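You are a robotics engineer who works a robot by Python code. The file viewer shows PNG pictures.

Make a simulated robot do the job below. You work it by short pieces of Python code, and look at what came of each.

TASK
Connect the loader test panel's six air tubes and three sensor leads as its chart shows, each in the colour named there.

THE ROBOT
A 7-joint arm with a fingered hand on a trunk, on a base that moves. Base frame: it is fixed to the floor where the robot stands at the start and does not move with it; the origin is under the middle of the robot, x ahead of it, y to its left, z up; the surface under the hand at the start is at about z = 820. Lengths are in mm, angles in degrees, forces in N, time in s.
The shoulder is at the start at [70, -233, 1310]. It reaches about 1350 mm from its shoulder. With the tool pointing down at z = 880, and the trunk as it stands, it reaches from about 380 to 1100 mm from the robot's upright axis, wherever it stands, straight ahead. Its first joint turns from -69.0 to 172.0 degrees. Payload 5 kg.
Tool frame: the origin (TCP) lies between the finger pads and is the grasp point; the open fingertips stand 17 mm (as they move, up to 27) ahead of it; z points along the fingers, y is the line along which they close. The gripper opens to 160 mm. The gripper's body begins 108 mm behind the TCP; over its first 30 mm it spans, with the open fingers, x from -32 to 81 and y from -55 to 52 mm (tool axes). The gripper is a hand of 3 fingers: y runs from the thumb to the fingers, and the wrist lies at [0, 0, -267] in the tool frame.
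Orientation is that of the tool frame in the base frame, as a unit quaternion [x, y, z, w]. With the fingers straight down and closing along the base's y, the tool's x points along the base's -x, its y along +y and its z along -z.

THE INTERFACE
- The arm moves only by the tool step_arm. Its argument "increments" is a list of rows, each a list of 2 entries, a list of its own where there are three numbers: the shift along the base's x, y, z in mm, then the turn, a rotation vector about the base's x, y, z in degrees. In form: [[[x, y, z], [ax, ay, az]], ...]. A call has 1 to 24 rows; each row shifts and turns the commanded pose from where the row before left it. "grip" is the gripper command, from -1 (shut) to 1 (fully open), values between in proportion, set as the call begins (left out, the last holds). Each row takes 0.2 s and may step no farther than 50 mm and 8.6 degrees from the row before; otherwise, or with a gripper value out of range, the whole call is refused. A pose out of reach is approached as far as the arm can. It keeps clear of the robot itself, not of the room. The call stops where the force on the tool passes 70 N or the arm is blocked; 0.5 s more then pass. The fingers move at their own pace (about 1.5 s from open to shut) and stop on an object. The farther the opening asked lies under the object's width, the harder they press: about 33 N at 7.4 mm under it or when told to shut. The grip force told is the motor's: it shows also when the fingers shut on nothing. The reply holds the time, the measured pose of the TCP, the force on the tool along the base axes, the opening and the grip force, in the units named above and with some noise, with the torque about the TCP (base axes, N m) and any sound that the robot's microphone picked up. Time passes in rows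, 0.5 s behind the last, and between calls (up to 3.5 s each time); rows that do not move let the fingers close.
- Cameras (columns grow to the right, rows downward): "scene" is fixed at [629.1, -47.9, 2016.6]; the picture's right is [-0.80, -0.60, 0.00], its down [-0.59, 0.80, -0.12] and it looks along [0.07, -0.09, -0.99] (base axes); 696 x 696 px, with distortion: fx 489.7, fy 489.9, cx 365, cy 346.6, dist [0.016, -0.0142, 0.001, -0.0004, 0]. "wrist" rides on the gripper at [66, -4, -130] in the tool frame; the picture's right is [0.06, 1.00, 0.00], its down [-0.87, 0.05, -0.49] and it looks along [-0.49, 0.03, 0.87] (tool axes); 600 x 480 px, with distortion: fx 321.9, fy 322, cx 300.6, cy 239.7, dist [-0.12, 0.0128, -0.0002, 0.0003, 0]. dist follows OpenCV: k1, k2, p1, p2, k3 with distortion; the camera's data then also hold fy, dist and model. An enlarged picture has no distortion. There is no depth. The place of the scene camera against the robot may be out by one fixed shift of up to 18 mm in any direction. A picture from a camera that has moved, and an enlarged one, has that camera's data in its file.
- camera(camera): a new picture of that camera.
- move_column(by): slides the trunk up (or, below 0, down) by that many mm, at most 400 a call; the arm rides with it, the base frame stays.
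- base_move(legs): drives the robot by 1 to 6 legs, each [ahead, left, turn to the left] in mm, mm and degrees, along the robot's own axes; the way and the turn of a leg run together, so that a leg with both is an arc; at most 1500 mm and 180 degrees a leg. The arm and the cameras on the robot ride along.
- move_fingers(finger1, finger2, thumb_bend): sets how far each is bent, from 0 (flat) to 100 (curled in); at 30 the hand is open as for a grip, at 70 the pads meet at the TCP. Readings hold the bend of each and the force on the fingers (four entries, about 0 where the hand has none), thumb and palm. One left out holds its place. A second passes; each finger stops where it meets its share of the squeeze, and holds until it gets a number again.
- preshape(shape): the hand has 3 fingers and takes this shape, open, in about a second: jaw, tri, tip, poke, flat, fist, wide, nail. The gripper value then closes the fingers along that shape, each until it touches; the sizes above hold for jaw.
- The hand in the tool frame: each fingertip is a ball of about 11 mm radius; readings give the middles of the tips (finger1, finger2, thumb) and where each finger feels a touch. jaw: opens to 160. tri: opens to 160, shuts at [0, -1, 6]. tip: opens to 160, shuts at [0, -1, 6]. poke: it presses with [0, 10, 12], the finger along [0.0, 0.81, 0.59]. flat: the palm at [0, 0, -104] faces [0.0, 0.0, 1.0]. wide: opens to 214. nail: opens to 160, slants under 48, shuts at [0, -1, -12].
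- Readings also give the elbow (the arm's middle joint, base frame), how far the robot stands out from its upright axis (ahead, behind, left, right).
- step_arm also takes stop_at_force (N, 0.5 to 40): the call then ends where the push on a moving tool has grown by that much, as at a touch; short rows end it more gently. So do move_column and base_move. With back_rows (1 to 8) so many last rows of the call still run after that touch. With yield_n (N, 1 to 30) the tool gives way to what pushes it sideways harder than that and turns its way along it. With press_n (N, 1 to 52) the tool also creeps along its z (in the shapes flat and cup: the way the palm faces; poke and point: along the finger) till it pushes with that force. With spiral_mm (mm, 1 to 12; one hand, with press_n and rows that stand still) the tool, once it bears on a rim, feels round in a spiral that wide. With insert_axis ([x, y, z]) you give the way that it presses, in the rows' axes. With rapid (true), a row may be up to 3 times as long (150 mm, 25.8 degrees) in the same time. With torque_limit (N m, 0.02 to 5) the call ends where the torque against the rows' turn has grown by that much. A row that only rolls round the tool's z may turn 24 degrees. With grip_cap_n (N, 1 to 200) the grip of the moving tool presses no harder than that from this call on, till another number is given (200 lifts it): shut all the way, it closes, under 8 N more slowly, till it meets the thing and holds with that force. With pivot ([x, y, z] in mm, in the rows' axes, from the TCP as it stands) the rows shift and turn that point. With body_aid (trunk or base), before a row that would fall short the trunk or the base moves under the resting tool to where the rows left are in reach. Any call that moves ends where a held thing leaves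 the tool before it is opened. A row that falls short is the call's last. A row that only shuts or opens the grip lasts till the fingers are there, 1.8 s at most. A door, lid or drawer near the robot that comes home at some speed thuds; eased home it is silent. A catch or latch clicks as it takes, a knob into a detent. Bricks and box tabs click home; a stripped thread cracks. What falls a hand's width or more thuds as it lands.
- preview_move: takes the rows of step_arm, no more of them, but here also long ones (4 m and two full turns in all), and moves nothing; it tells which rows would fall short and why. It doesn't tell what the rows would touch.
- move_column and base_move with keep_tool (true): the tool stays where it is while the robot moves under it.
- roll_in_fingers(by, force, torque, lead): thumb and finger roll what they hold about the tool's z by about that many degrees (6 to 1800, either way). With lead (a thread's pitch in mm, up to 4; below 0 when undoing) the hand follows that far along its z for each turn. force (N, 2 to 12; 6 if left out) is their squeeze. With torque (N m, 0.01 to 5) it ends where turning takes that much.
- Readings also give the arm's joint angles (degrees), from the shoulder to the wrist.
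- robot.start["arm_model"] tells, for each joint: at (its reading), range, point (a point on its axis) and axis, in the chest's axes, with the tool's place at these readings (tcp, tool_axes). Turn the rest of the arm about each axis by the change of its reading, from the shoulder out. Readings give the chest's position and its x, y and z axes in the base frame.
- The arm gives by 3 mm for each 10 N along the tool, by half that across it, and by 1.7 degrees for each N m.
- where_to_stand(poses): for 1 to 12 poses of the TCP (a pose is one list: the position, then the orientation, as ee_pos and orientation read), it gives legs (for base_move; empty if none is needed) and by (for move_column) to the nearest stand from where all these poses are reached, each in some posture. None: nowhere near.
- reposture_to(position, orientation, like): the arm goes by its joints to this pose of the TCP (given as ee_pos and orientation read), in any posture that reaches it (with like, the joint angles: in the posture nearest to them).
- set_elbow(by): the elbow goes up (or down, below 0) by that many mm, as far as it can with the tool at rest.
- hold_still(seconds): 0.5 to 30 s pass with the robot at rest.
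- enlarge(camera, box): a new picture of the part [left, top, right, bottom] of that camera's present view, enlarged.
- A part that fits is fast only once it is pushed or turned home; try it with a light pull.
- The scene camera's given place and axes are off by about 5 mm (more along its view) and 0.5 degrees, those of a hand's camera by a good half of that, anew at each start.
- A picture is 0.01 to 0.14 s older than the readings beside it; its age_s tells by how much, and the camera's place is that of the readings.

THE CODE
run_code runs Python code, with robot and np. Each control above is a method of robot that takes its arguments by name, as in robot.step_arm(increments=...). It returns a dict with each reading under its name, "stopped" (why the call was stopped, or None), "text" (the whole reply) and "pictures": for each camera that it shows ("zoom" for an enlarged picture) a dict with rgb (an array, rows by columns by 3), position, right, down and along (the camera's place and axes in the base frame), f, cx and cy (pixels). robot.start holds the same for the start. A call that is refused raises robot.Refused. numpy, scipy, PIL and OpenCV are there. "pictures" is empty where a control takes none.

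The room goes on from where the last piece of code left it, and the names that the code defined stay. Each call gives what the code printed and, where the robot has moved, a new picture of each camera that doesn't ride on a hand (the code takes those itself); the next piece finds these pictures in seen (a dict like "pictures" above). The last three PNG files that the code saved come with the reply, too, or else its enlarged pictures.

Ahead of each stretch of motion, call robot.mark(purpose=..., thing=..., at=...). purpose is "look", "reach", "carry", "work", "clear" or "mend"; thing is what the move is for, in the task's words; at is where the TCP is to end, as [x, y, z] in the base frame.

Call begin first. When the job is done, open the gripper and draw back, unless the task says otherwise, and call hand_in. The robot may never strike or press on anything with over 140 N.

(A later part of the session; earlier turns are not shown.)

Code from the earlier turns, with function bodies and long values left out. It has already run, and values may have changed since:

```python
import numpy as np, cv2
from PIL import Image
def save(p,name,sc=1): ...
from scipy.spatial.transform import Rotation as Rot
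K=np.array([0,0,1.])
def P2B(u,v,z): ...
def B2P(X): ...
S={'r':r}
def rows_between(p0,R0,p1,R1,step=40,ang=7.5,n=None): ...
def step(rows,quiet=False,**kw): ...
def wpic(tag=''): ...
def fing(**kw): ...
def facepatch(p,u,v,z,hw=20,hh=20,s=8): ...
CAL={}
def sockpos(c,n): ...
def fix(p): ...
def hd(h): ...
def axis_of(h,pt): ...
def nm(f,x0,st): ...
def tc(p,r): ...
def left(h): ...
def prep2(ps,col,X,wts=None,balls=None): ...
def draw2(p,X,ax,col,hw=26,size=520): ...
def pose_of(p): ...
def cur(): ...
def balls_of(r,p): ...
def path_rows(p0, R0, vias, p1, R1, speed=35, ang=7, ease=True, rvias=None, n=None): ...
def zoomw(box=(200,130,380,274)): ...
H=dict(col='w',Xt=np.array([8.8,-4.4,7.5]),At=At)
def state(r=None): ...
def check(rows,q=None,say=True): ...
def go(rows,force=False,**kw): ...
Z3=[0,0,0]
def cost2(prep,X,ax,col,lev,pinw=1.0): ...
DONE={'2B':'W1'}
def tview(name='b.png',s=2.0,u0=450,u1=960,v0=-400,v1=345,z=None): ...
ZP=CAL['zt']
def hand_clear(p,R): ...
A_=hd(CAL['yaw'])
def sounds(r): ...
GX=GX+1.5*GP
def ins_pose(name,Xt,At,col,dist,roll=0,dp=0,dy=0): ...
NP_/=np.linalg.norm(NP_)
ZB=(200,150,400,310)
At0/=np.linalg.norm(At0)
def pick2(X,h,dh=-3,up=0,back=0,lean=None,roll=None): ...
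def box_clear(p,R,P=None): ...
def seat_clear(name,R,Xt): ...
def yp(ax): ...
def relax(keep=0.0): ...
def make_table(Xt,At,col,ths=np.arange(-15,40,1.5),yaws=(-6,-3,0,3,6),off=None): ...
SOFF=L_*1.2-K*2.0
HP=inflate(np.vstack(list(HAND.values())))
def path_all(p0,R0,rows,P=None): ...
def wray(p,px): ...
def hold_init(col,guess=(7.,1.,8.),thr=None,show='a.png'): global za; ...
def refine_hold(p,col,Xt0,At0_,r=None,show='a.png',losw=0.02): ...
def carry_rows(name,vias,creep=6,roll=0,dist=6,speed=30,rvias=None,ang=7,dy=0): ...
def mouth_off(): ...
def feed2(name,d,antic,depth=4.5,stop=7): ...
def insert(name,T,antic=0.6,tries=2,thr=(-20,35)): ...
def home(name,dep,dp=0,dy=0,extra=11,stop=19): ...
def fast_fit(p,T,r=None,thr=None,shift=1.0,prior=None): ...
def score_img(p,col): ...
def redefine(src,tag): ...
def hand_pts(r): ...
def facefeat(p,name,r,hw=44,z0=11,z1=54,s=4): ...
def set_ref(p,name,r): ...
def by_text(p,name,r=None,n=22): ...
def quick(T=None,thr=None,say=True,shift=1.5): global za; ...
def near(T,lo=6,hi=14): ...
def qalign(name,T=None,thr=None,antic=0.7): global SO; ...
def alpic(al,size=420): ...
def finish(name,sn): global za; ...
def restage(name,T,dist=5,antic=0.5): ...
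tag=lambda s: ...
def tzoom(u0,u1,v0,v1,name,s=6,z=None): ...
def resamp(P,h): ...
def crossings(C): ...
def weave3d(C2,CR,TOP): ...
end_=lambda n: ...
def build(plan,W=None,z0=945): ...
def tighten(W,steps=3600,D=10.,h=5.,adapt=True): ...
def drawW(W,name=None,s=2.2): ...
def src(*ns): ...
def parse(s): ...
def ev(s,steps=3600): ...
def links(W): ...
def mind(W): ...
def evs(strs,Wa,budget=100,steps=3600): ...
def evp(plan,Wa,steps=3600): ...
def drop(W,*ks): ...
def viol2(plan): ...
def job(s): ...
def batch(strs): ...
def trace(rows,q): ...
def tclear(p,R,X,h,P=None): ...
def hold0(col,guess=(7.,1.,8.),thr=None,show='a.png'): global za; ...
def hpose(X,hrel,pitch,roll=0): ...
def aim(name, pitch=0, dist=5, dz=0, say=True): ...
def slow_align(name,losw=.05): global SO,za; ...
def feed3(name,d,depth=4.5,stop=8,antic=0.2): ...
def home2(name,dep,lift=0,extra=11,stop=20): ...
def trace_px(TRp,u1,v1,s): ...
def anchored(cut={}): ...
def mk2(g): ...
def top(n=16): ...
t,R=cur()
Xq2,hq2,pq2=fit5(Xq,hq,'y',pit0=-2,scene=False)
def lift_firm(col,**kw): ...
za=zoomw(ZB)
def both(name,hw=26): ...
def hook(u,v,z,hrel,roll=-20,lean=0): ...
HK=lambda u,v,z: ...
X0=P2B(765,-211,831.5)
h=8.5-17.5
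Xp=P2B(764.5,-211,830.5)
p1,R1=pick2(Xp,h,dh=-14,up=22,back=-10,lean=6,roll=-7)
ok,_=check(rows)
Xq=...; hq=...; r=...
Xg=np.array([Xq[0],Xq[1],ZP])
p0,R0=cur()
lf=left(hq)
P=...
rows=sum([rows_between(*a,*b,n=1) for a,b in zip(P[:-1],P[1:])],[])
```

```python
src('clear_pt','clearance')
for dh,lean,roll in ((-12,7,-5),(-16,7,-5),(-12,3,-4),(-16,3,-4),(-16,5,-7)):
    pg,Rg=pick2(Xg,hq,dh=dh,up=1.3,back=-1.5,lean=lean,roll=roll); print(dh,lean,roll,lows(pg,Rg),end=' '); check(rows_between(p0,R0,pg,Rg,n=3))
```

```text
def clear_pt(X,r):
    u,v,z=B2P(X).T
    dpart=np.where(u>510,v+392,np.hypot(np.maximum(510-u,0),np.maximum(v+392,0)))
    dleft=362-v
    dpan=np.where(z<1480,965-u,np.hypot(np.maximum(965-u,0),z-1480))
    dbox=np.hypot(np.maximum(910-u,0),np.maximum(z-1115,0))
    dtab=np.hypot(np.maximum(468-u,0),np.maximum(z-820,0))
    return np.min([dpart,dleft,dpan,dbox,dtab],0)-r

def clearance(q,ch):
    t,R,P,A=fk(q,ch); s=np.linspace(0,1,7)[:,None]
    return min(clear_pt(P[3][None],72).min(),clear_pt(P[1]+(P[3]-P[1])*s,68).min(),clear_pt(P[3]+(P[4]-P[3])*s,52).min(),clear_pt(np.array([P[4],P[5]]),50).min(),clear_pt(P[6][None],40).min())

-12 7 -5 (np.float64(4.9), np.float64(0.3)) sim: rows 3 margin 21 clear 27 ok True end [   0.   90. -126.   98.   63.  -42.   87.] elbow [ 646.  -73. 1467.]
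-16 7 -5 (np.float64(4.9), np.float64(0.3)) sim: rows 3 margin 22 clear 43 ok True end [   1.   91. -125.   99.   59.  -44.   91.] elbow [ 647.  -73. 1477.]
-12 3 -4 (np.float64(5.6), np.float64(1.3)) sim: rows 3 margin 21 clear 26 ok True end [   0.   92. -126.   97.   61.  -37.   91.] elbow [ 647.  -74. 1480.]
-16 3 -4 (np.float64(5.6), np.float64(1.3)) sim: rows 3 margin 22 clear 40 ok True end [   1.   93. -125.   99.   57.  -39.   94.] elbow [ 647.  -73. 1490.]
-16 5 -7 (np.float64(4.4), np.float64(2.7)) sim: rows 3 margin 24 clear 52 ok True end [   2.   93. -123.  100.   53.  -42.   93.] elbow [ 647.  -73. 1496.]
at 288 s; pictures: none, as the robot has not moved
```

```python
P=[(p0,R0),pick2(Xg-lf*5,hq,dh=-16,up=14,back=-17,lean=6,roll=-7),pick2(Xg-lf*5,hq,dh=-16,up=2.3,back=-17,lean=6,roll=-6.5),pick2(Xg+lf*1,hq,dh=-16,up=1.6,back=-8,lean=6,roll=-6),pick2(Xg+lf*1,hq,dh=-16,up=1.6,back=-1.5,lean=6,roll=-6)]
rows=sum([rows_between(*a,*b,n=1) for a,b in zip(P[:-1],P[1:])],[]); print(lows(*P[-1]))
r=go(rows); t,R=cur(); print(B2P(t-P[-1][0]),r['finger forces'],[None if q is None else B2P(t+R.apply(q)).round() for q in r.get('touch',[])],r['fingertips'])
Xq2,hq2,pq2=fitg(Xq,hq,'y',scene=False,loww=0.0005); print('plug in tool',R.inv().apply(Xq2-t),'want',GX); save(zoomw((160,100,460,340)),'b.png',1.3)
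```

```text
(np.float64(5.0), np.float64(1.8))
sim: rows 4 margin 23 clear 50 ok True end [   2.   92. -124.  100.   56.  -43.   92.] elbow [ 647.  -73. 1488.]
t 289.8 P [ 766.27 -214.19  839.9 ] F(uvz) [-0.11 -0.66 -0.7 ] M [0.0, 0.01, 0.0] open 29.2 gf 0.0 J [1.2, 92.2, -123.5, 99.8, 56.0, -43.2, 91.4] stop: None
[ 0.86  0.9  -0.71] [0.1, 0.0, 0.0, 0.0, 0.0, 0.0] [] [[15.1, 20.2, 6.9], [-14.9, -25.5, -52.4], [0.1, -20.4, -2.3]]
plug [ 764.6 -204.2  829.6] heading rel 6.9 pitch 3.7 cost -0.45
plug in tool [10.42  3.44  6.91] want [7.7  0.14 9.79]
at 290 s; pictures: scene, a.png, b.png
```

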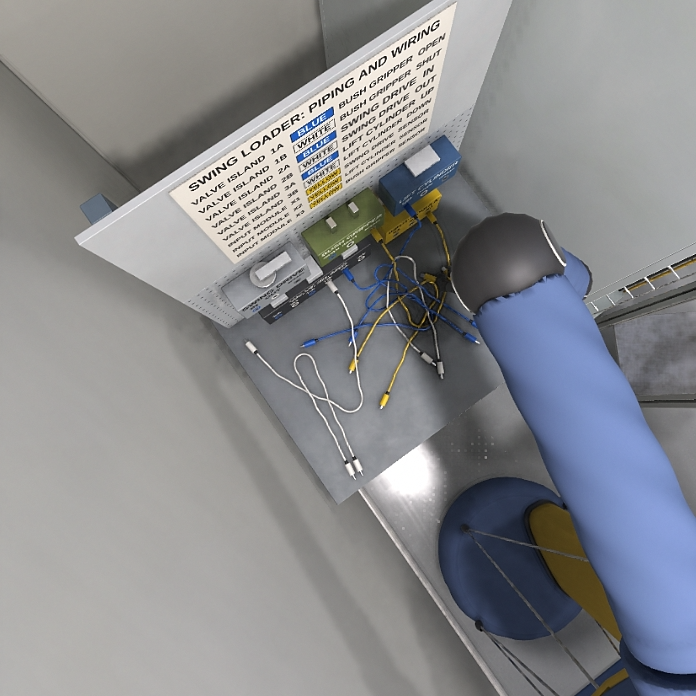

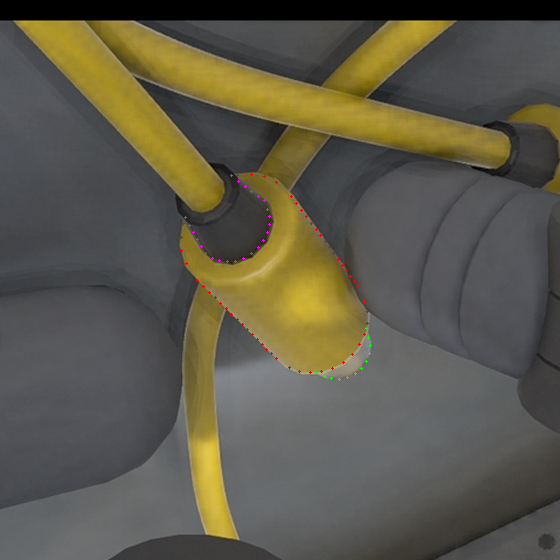

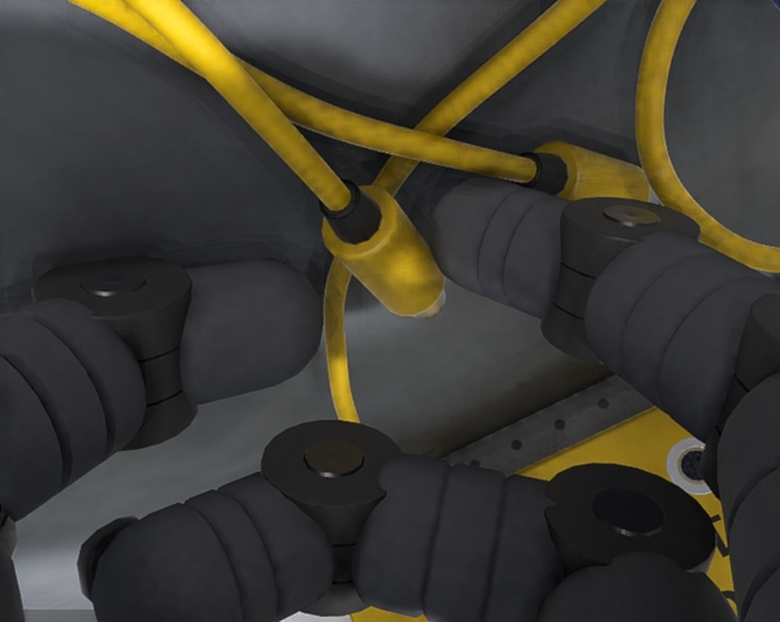

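```python
def lift_firm(col,tb=68,**kw):
    r=step([[(K*4).tolist(),Z3],[(K*6).tolist(),Z3]],quiet=True); print('lifted ff',r['finger forces'],r['fingertips'])
    if min(r['finger forces'][0],r['finger forces'][4])<3: print('not held'); save(zoomw(ZB),'a.png'); return False
    r=fing(thumb_bend=tb); hold0(col,**kw); return True
r=step([[(left(hq2)*6-hd(hq2)*2).tolist(),Z3]],quiet=True); r=fing(finger1=78); ff=r['finger forces']
if min(ff[0],ff[4])>8: lift_firm('y',off=(1,1,7))
else: save(zoomw(ZB),'a.png')
```

```text
t 291.5 bend [75.0, 100.0, 59.0] tips [[15.4, 0.9, -1.2], [-14.9, -25.5, -52.4], [0.0, -24.4, -4.5]] ff [16.0, 0.1, 0.0, 0.0, 14.9, 0.0] gf 15.1 F(uvz) [-1.17  0.05  0.2 ] stop None
lifted ff [17.0, 0.0, 0.0, 0.1, 15.9, 0.0] [[14.9, 2.8, -1.2], [-14.9, -25.5, -52.4], [-0.3, -22.4, -4.9]]
t 293.2 bend [73.0, 100.0, 65.0] tips [[14.7, 5.1, 0.5], [-14.9, -25.5, -52.4], [0.0, -18.7, 1.3]] ff [15.4, 0.0, 0.1, 0.0, 15.0, 0.0] gf 15.6 F(uvz) [-1.01 -0.11  0.6 ] stop None
first guess [ 6.8  -4.03  6.95] [-6.  4.] -0.31
hold [ 6.84 -3.94  7.15] [-0.64  0.45  0.62] cost -0.288 x [ 0.1 -0.1  0.2  0.2  1. ] | behind 5.5 off axis 4.2 R [12.7 16.3] yaw,pitch [8.  3.5]
  (above: picture only)
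hold [ 2.48 -3.68 16.64] [-0.67  0.47  0.57] cost -0.256 x [ 0.2  0.3 10.5 -0.2  3.4] | behind 13.8 off axis 9.6 R [17.5 16.4] yaw,pitch [7.8 6.9]
at 293 s; pictures: scene, a.png
```

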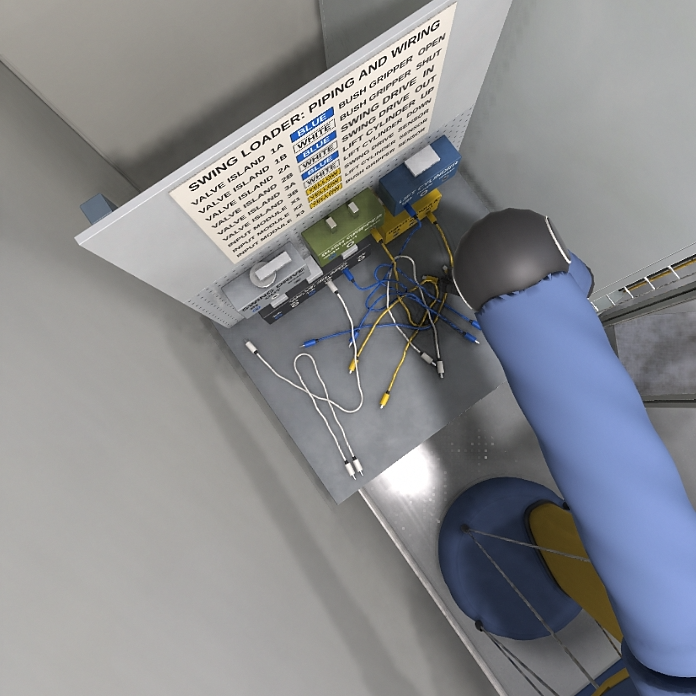

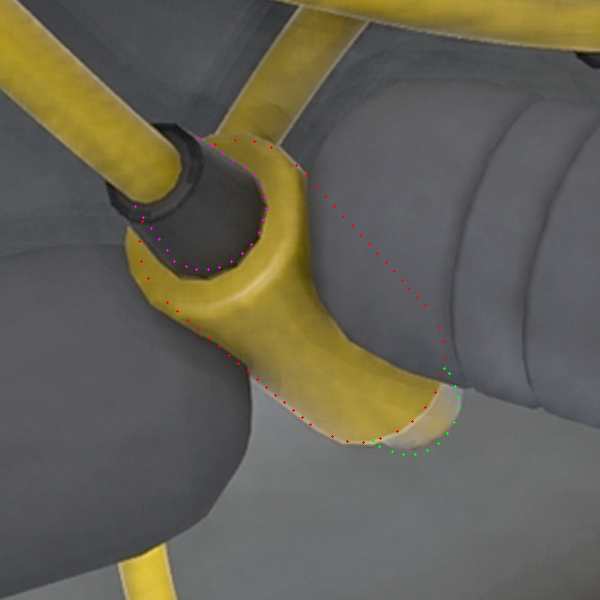

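```python
refine_hold.__defaults__=(None,'a.png',0.002,0.,34.8); slow_align.__defaults__=(.02,0.)
def los_scan(col,Xt,At,ss=(-4,-2,0,2,4,6)):
    global za
    za=zoomw(ZB); t,R=pose_of(za); f=fix(za); l=R.inv().apply(t+R.apply(Xt)-f['position']); l/=np.linalg.norm(l); cs=[]; pr_=prep2([f],col,t+R.apply(Xt),balls=[balls_of(S['r'],za)]); a=R.apply(At); y0,p0=np.degrees([np.arctan2(a[1],a[0]),np.arcsin(a[2])]); xs=[]
    for s_ in ss:
        X0=t+R.apply(Xt+l*s_); cf=lambda x:cost2(pr_,X0+f['right']*x[0]+f['down']*x[1],axis_of(y0+x[2],p0+x[3]),col,2)
        x=nm(cf,np.zeros(4),[.3,.3,1.5,1.5]); cs.append(cf(x)); xs.append(x)
    cs=np.array(cs); w=np.exp(-(cs-cs.min())/.003); w/=w.sum(); s_=float(w@np.array(ss)); x=w@np.array(xs); print('los costs',cs.round(3),'->',round(s_,1))
    X=t+R.apply(Xt+l*s_)+f['right']*x[0]+f['down']*x[1]; ax=axis_of(y0+x[2],p0+x[3]); H.update(col=col,Xt=R.inv().apply(X-t),At=R.inv().apply(ax),X=X,ax=ax)
    ft=np.array(S['r']['fingertips']); d=H['Xt']-(ft[0]+ft[2])/2; al=d@H['At']; print('hold',H['Xt'],H['At'],'behind',round(al,1),'off axis',round(np.linalg.norm(d-al*H['At']),1),'yaw,pitch',yp(ax).round(1))
    Image.fromarray(draw2(f,X,ax,col,hw=24,size=600)).save('a.png')
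def hold0(col,off=(0,1.,11.),thr=None,ths=np.arange(-27,13,3.)):
    global za
    ft=np.array(S['r']['fingertips']); T=make_table((ft[0]+ft[2])/2+np.array(off),At0,col,ths=ths,yaws=(-4,0,4),off=0.)
    za=zoomw(ZB); Xt,At,tt,c=fast_fit(za,T,thr=thr,shift=4.5); print('first guess',Xt,tt,round(c,2))
    refine_hold(za,col,Xt,At,show=None); los_scan(col,H['Xt'],H['At'])
los_scan('y',np.array([6.84,-3.94,7.15]),np.array([-.64,.45,.62])/np.linalg.norm([.64,.45,.62]))
TB=make_table(H['Xt'],H['At'],'y',ths=np.arange(-12,40,1.5))
p0,R0=cur(); At=Rot.from_rotvec(-NP_*np.radians(2)).apply(H['At']); pb,Rb=ins_pose('LS',H['Xt'],At,'y',9,-16,0,0); pb=pb+SOFF-K*.4
print('seat',seat_clear('LS',Rb,H['Xt']),box_clear(pb+A_*15,Rb))
pm,Rm=hpose(P2B(790,-240,950),0,14,-16)
rows=path_rows(p0,R0,[P2B(768,-218,885),pm,P2B(835,-262,1025)],pb,Rb,speed=38,rvias=[(.45,Rm)]); path_all(p0,R0,rows,HP); check(rows)
```

```text
los costs [-0.29 -0.29 -0.29 -0.3  -0.3  -0.29] -> 2.3
hold [ 5.77 -3.97  9.2 ] [-0.64  0.45  0.62] behind 7.4 off axis 4.9 yaw,pitch [8.5 3.8]
seat 4.4 (0.0, 'f1d')
0 [ 765. -214.  870.] box (99, None) wall 102 tab 31 {} {'X3': (19, 'f1tip')}
1 [ 771. -223.  904.] box (99, None) wall 97 tab 64 {} {}
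2 [ 779. -231.  937.] box (99, None) wall 93 tab 97 {} {}
3 [ 791. -241.  970.] box (99, None) wall 86 tab 129 {} {}
4 [ 807. -251.  999.] box (97.6, 'f2m') wall 76 tab 159 {} {}
5 [ 831. -261. 1023.] box (69.0, 'f2m') wall 66 tab 184 {} {}
6 [ 866. -264. 1032.] box (31.6, 'f2m') wall 63 tab 193 {} {}
7 [ 880. -264. 1033.] box (16.9, 'f2m') wall 63 tab 194 {} {}
sim: rows 8 margin 24 clear 59 ok True end [   1.  117. -113.  103.   22.  -23.  106.] elbow [ 604.  -64. 1718.]
at 293 s; pictures: a.png
```

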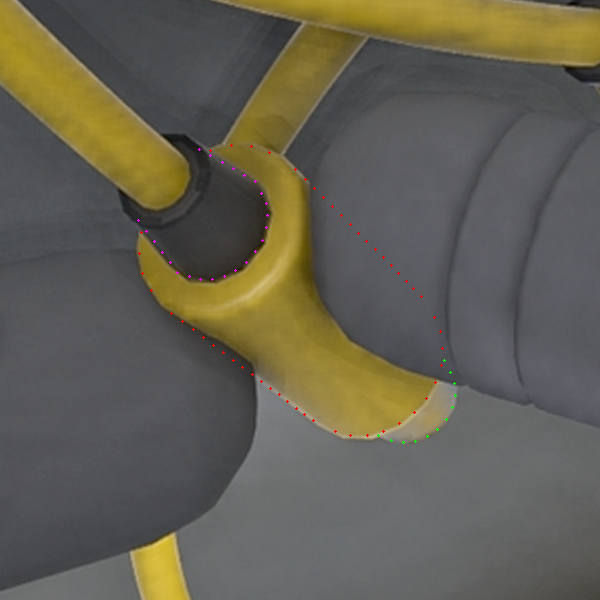

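```python
robot.mark(purpose='carry',thing='yellow sensor lead to LIFT CYLINDER SENSOR',at=pb.round().tolist())
r=go(rows); d=qalign('LS',TB); state(); zs=both('LS'); tview('b.png')
```

```text
sim: rows 8 margin 24 clear 59 ok True end [   1.  117. -113.  103.   22.  -23.  106.] elbow [ 604.  -64. 1718.]
t 295.3 P [ 880.37 -265.14 1035.8 ] F(uvz) [ 0.53 -0.36 -0.7 ] M [0.0, 0.03, 0.01] open 14.0 gf 14.2 J [1.3, 117.1, -113.3, 103.4, 22.9, -22.8, 106.1] stop: None
quick: Xt [ 5.86 -3.89  9.07] th [ 3. -0.] cost -0.45 yaw,pitch [0.3 1. ]
socket by ring 1.17 off [ 0.    0.84 -0.17] socket-tip [ 7.83  0.69 -0.46]
J [1.3, 117.1, -113.3, 103.4, 22.9, -22.8, 106.1] elbow [ 595.  -58. 1724.] cl 101 P [ 880.37 -265.14 1035.8 ] base [-137.4, 61.5, 63.1] ff [14.3, 0.1, 0.0, 0.1, 14.4, 0.0] stop None []
at 296 s; pictures: scene, a.png, b.png
```

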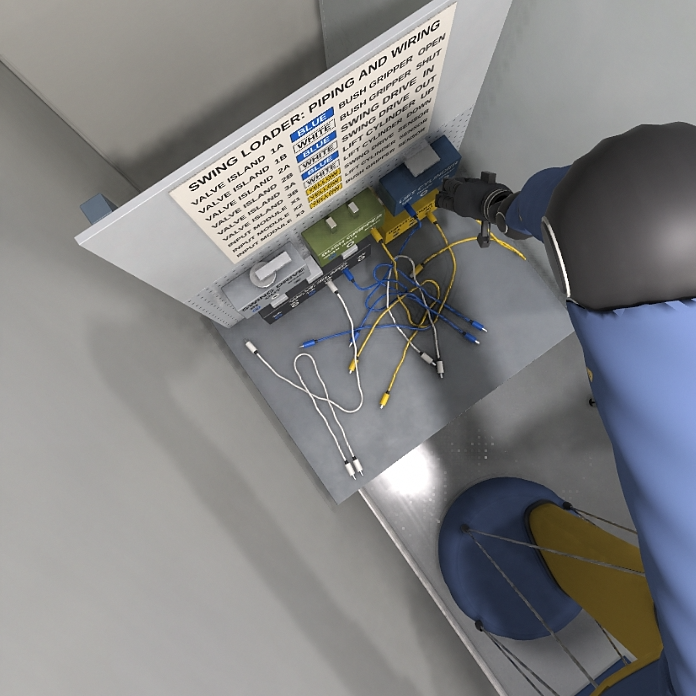

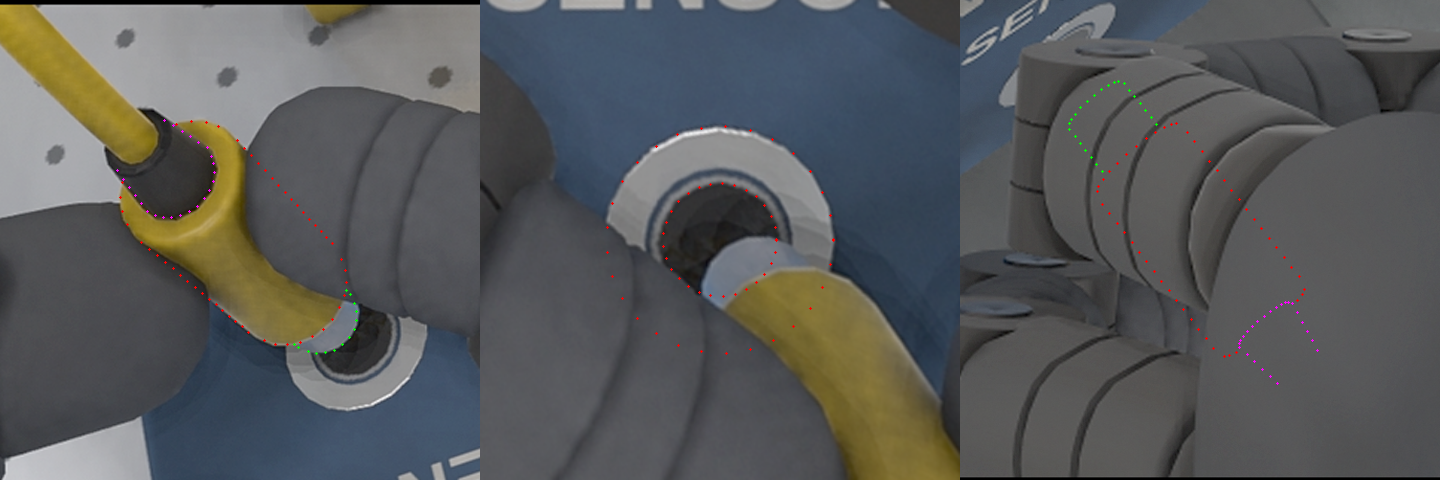

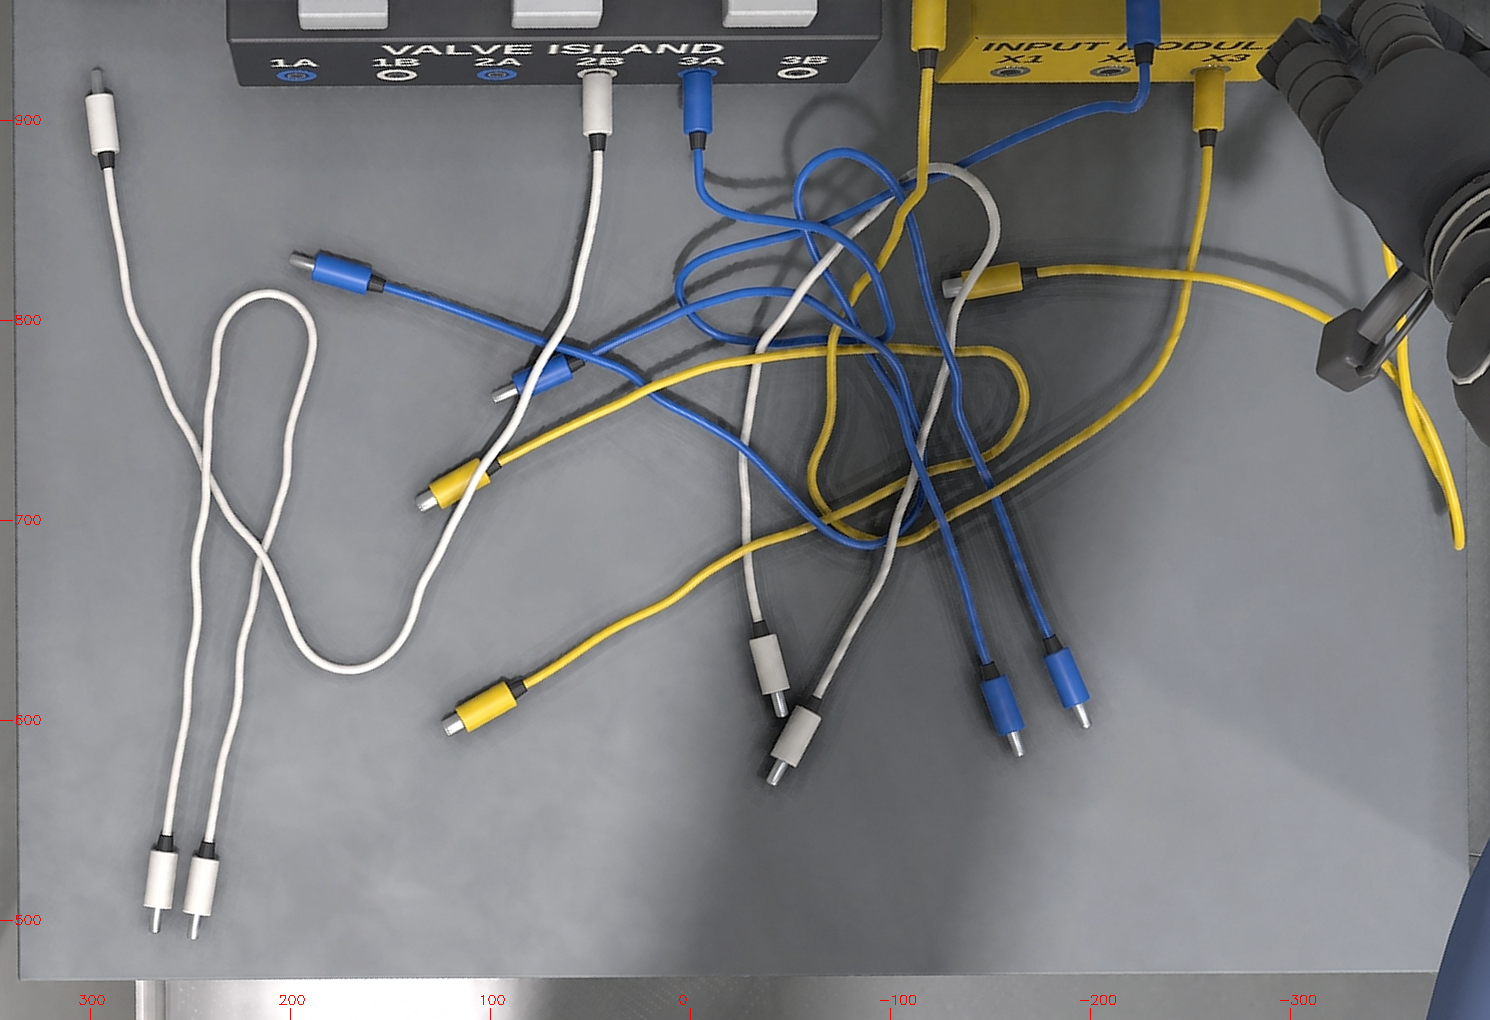

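```python
set_ref(za,'LS',S['r'])
def los_fix(dep):
    # the pin met the face when the hand had it at depth dep: shift the hold along the line of sight
    global za
    za=zoomw(ZB); t,R=pose_of(za); l=t+R.apply(H['Xt'])-fix(za)['position']; l/=np.linalg.norm(l); s_=(0.3-dep)/(l@A_); print('line of sight fix',round(s_,1))
    return refine_hold(za,H['col'],H['Xt']+R.inv().apply(l)*s_,H['At'],show=None,losw=3)
def try_in(name,d,lift=0,depth=5.5,stop=6,hstop=20):
    S['al0']=S['al']; dep,F,r=feed3(name,d,depth=depth,stop=stop,antic=0.1); S['dep']=dep
    if dep>depth-2.2 and F<4.5 and not r['stopped']: return home2(name,dep,lift=lift,stop=hstop)
    relax(); return None
robot.mark(purpose='work',thing='yellow sensor lead into LIFT CYLINDER SENSOR',at=(cur()[0]+A_*18).round().tolist())
sn=try_in('LS',d)
if not sn: slow_align('LS',3)
finish('LS',sn)
```

```text
LS ref socket off [-0.    0.82 -0.16] q 1.18 seen 0.28
t 298.3 P [ 889.7  -263.46 1032.1 ] F(uvz) [-2.11  0.38 -0.2 ] M [-0.04, -0.02, 0.0] open 13.9 gf 15.5 J [1.5, 116.7, -112.7, 102.2, 22.0, -22.2, 106.6] stop: stopped in row 7: the force on the tool changed by as much as was asked; the commanded pose now lies on the row's line, as far along as the tool got
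   fed [ 9.2  2.1 -4.6] pin depth by hand 1.4 F 2.1 ff [15.5, 0.0, 0.1, 0.1, 15.1, 0.1] []
hold [ 5.96 -4.09  9.13] [-0.67  0.47  0.57] cost -0.4 x [-0.2 -0.1 -0.   0.5  0.2] | behind 6.9 off axis 5.5 R [13.8 16. ] yaw,pitch [0.6 1.2]
socket by text 0.76 off [ 0.    0.88 -1.15] socket-tip [-1.21 -1.44  3.13]
snap None
J [1.5, 116.7, -112.7, 102.2, 22.0, -22.2, 106.6] elbow [ 598.  -58. 1718.] cl 104 P [ 889.7  -263.46 1032.1 ] base [-137.3, 61.5, 63.1] ff [15.5, 0.0, 0.1, 0.1, 15.1, 0.1] stop stopped in row 7: the force on the tool changed by as much as was asked; the commanded pose now lies on the row's line, as far along as the tool got []
at 299 s; pictures: scene, a.png
```

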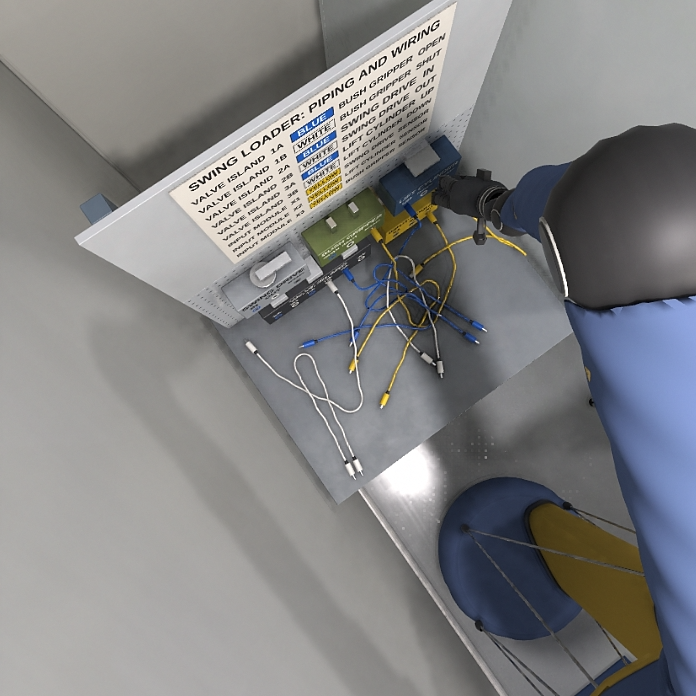

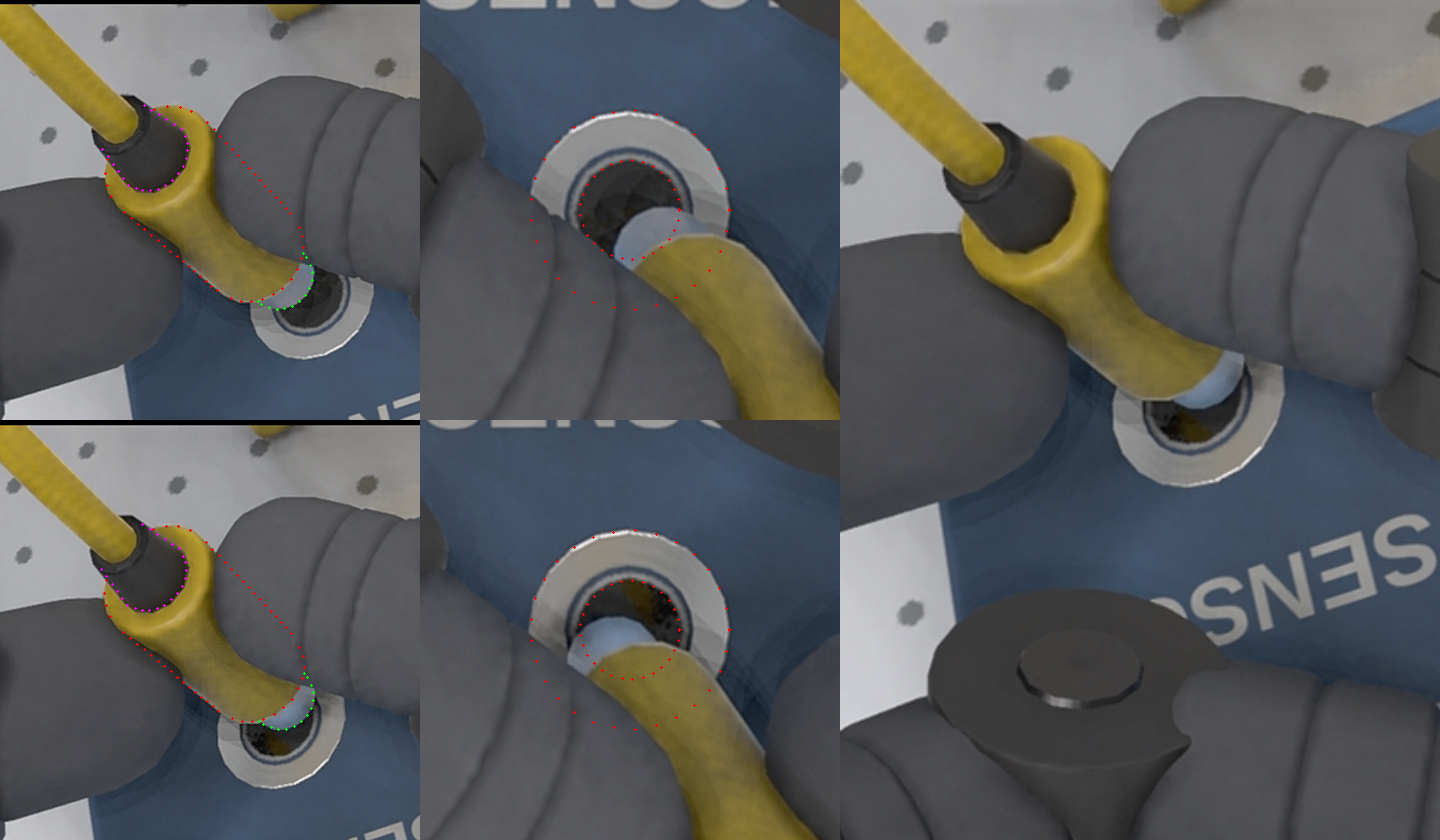

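```python
los_fix(1.2); d=slow_align('LS',3); r=aim('LS',pitch=1,dist=2.8); d=slow_align('LS',3); sn=None
if np.linalg.norm(d-A_*(d@A_))<2: sn=try_in('LS',d)
if not sn: slow_align('LS',3)
finish('LS',sn)
```

```text
line of sight fix -1.1
hold [ 6.41 -4.13  8.11] [-0.66  0.47  0.58] cost -0.389 x [-0.  -0.   0.  -0.3 -0.9] | behind 6.1 off axis 4.9 R [13.3 16. ] yaw,pitch [0.3 0.4]
hold [ 6.4  -4.21  8.13] [-0.67  0.46  0.58] cost -0.397 x [-0.1 -0.   0.  -0.5  0.2] | behind 6.1 off axis 5.0 R [13.4 16. ] yaw,pitch [-0.2  0.5]
socket by text 0.77 off [ 0.    0.77 -1.24] socket-tip [-0.32 -1.37  2.59]
aim [-3.1 -1.4  2.6] turn [0.5 0.2]
t 299.8 P [ 885.1  -264.17 1035.  ] F(uvz) [-0.48 -0.15 -0.3 ] M [-0.02, 0.02, 0.0] open 13.5 gf 14.0 J [1.6, 116.9, -113.3, 102.8, 22.8, -22.8, 106.2] stop: None
hold [ 6.19 -4.26  8.01] [-0.7   0.46  0.55] cost -0.432 x [-0.1  0.2  0.  -0.6  2.6] | behind 5.9 off axis 5.0 R [13.4 16. ] yaw,pitch [-0.7  3.6]
socket by text 0.89 off [ 0.    0.09 -1.26] socket-tip [ 2.86  0.52 -1.47]
t 301.5 P [ 891.68 -264.09 1032.7 ] F(uvz) [-5.26  1.07 -0.7 ] M [0.04, 0.01, 0.03] open 13.5 gf 15.3 J [1.7, 116.6, -113.0, 101.7, 22.2, -22.1, 106.7] stop: None
   fed [ 5.   0.7 -1.7] pin depth by hand 2.1 F 5.3 ff [15.6, 0.0, 0.0, 0.0, 14.9, 0.0] []
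t 301.9 P [ 891.3  -264.21 1032.9 ] F(uvz) [1.31 0.83 0.6 ] M [-0.01, -0.01, 0.05] open 13.5 gf 15.1 J [1.7, 116.6, -113.1, 101.9, 22.4, -22.3, 106.6] stop: None
hold [ 6.27 -4.05  8.05] [-0.69  0.48  0.54] cost -0.387 x [ 0.2 -0.1  0.   1.4  0.5] | behind 5.9 off axis 5.1 R [13.4 16.1] yaw,pitch [0.6 4. ]
socket by text 0.87 off [ 0.   -0.15 -1.4 ] socket-tip [-2.57 -1.01 -0.45]
snap None
J [1.7, 116.6, -113.1, 101.9, 22.4, -22.3, 106.6] elbow [ 597.  -56. 1716.] cl 102 P [ 891.3  -264.21 1032.9 ] base [-137.3, 61.5, 63.1] ff [15.2, 0.0, 0.0, 0.0, 14.3, 0.0] stop None []
at 302 s; pictures: scene, a.png
```

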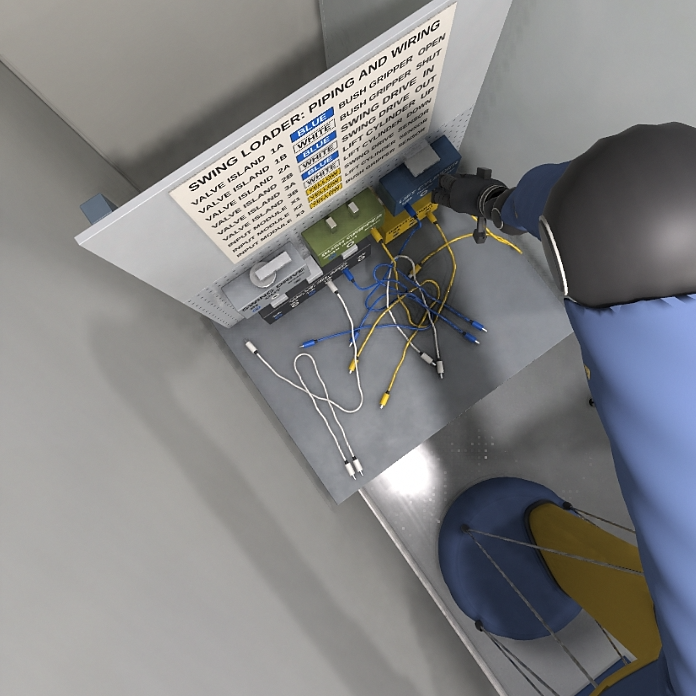

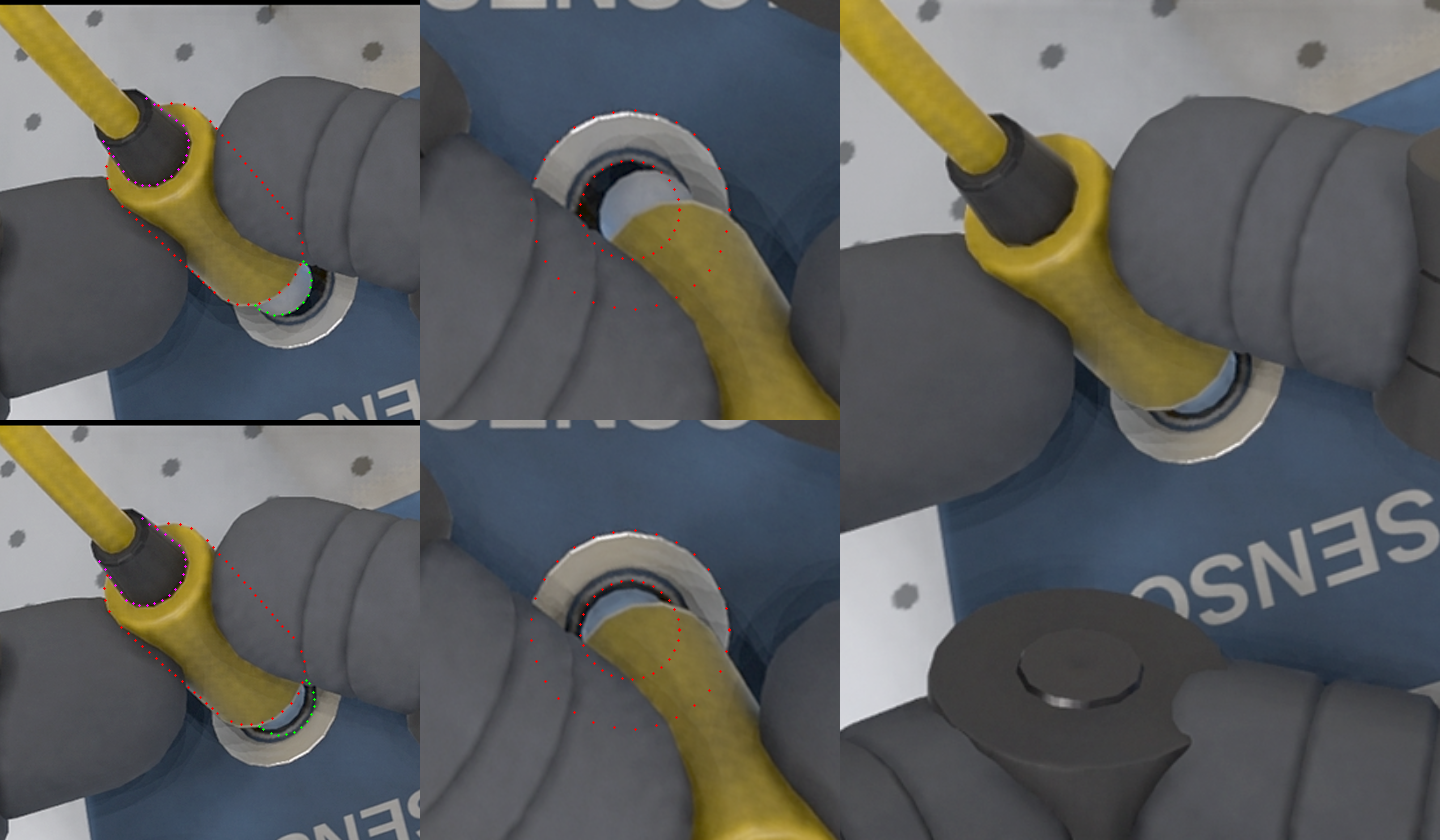

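```python
def pull2(name,target=7.,maxmm=17):
    F=np.array(S['r']['contact_force'])@A_; mm=min((target-F)*0.52,maxmm)
    r=step([[(-A_*mm/4).tolist(),Z3]]*4+[[Z3,Z3]]*2,quiet=True); F=np.array(r.get('mean force',r['contact_force']))@A_
    print('pull',round(mm,1),'mm ->',round(F,1),'N',sounds(r),'ff',r['finger forces'],r['stopped']); S['pullF']=F
    z=zoomw(ZB); im=facepatch(fix(z),*B2P(sockpos(CAL,name)),hw=22,hh=22,s=12); Image.fromarray((255*(im/255.)**.7).astype(np.uint8)).save('c.png'); return F
pull=pull2
sn=home2('LS',0.5,lift=1.2,extra=12,stop=21); finish('LS',sn)
```

```text
t 304.9 P [ 900.04 -263.66 1032.9 ] F(uvz) [-5.79  1.74 -0.3 ] M [0.03, 0.06, 0.05] open 13.6 gf 19.3 J [2.0, 116.6, -112.9, 100.8, 21.8, -20.8, 107.1] stop: stopped in row 10: the force on the tool changed by as much as was asked; the commanded pose now lies on the row's line, as far along as the tool got
   pushed [7.  0.7 0.8] ['heard: snap'] ff [21.0, 0.0, 0.1, 0.0, 17.0, 0.0] [14.5, 5.0, 0.3] [-0.1, -20.6, 0.9]
snap True
pull 7.2 mm -> 8.3 N [] ff [17.4, 0.0, 0.0, 0.1, 13.8, 0.0] None
J [2.0, 116.7, -113.1, 101.6, 22.3, -22.2, 106.5] elbow [ 594.  -58. 1718.] cl 101 P [ 896.05 -265.96 1033.5 ] base [-137.3, 61.4, 63.1] ff [17.4, 0.0, 0.0, 0.1, 13.8, 0.0] stop None []
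at 306 s; pictures: scene, c.png, a.png
```

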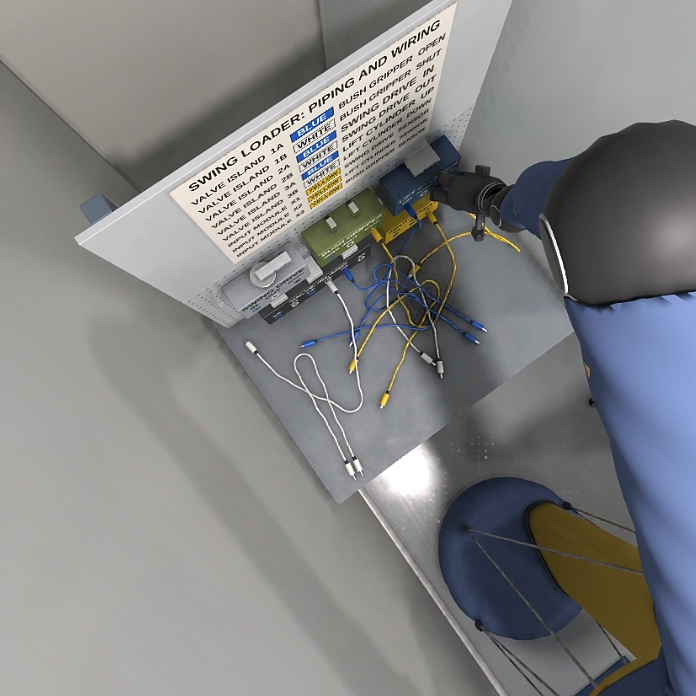

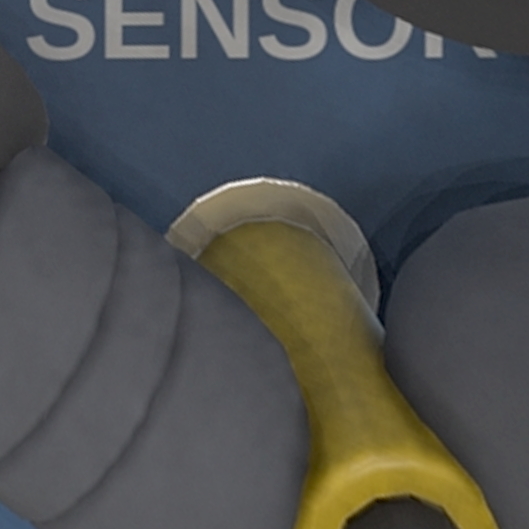

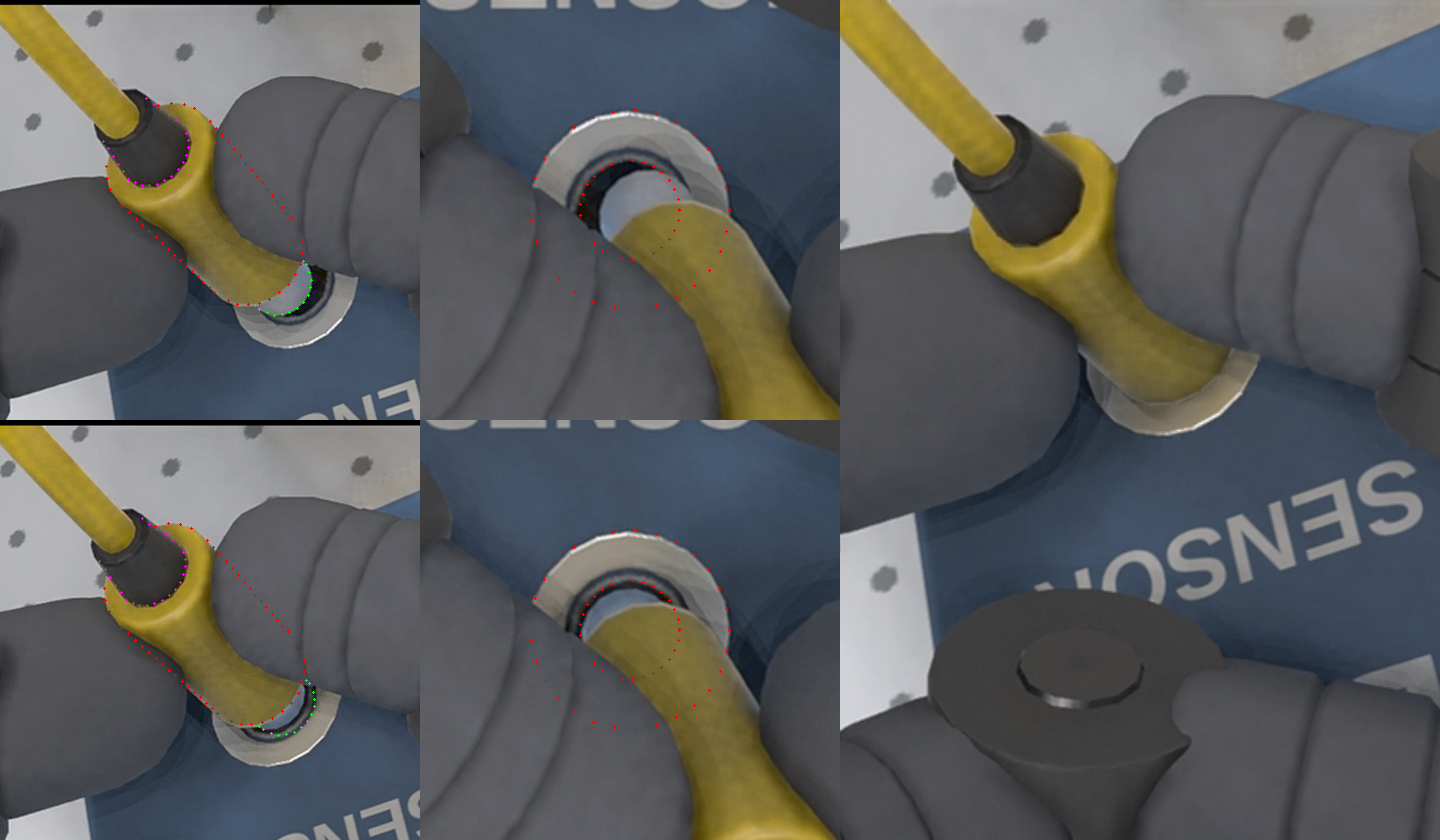

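```python
DONE['LS']='Y1'; robot.mark(purpose='clear',thing='yellow sensor lead at LIFT CYLINDER SENSOR',at=(cur()[0]-A_*40).round().tolist()); r=fing(finger1=65,thumb_bend=61)
p=wpic('atLS'); save(p,'b.png',1.6); a=tzoom(660,900,-400,-110,'a.png',s=4)
```

```text
t 307.3 bend [65.0, 100.0, 62.0] tips [[14.8, 20.9, 6.1], [-14.9, -25.5, -52.4], [0.5, -22.6, -3.0]] ff [0.0, 0.0, 0.0, 0.0, 0.0, 0.1] gf 0.0 F(uvz) [ 0.36  0.53 -0.4 ] stop None
at 307 s; pictures: scene, b.png, a.png
```

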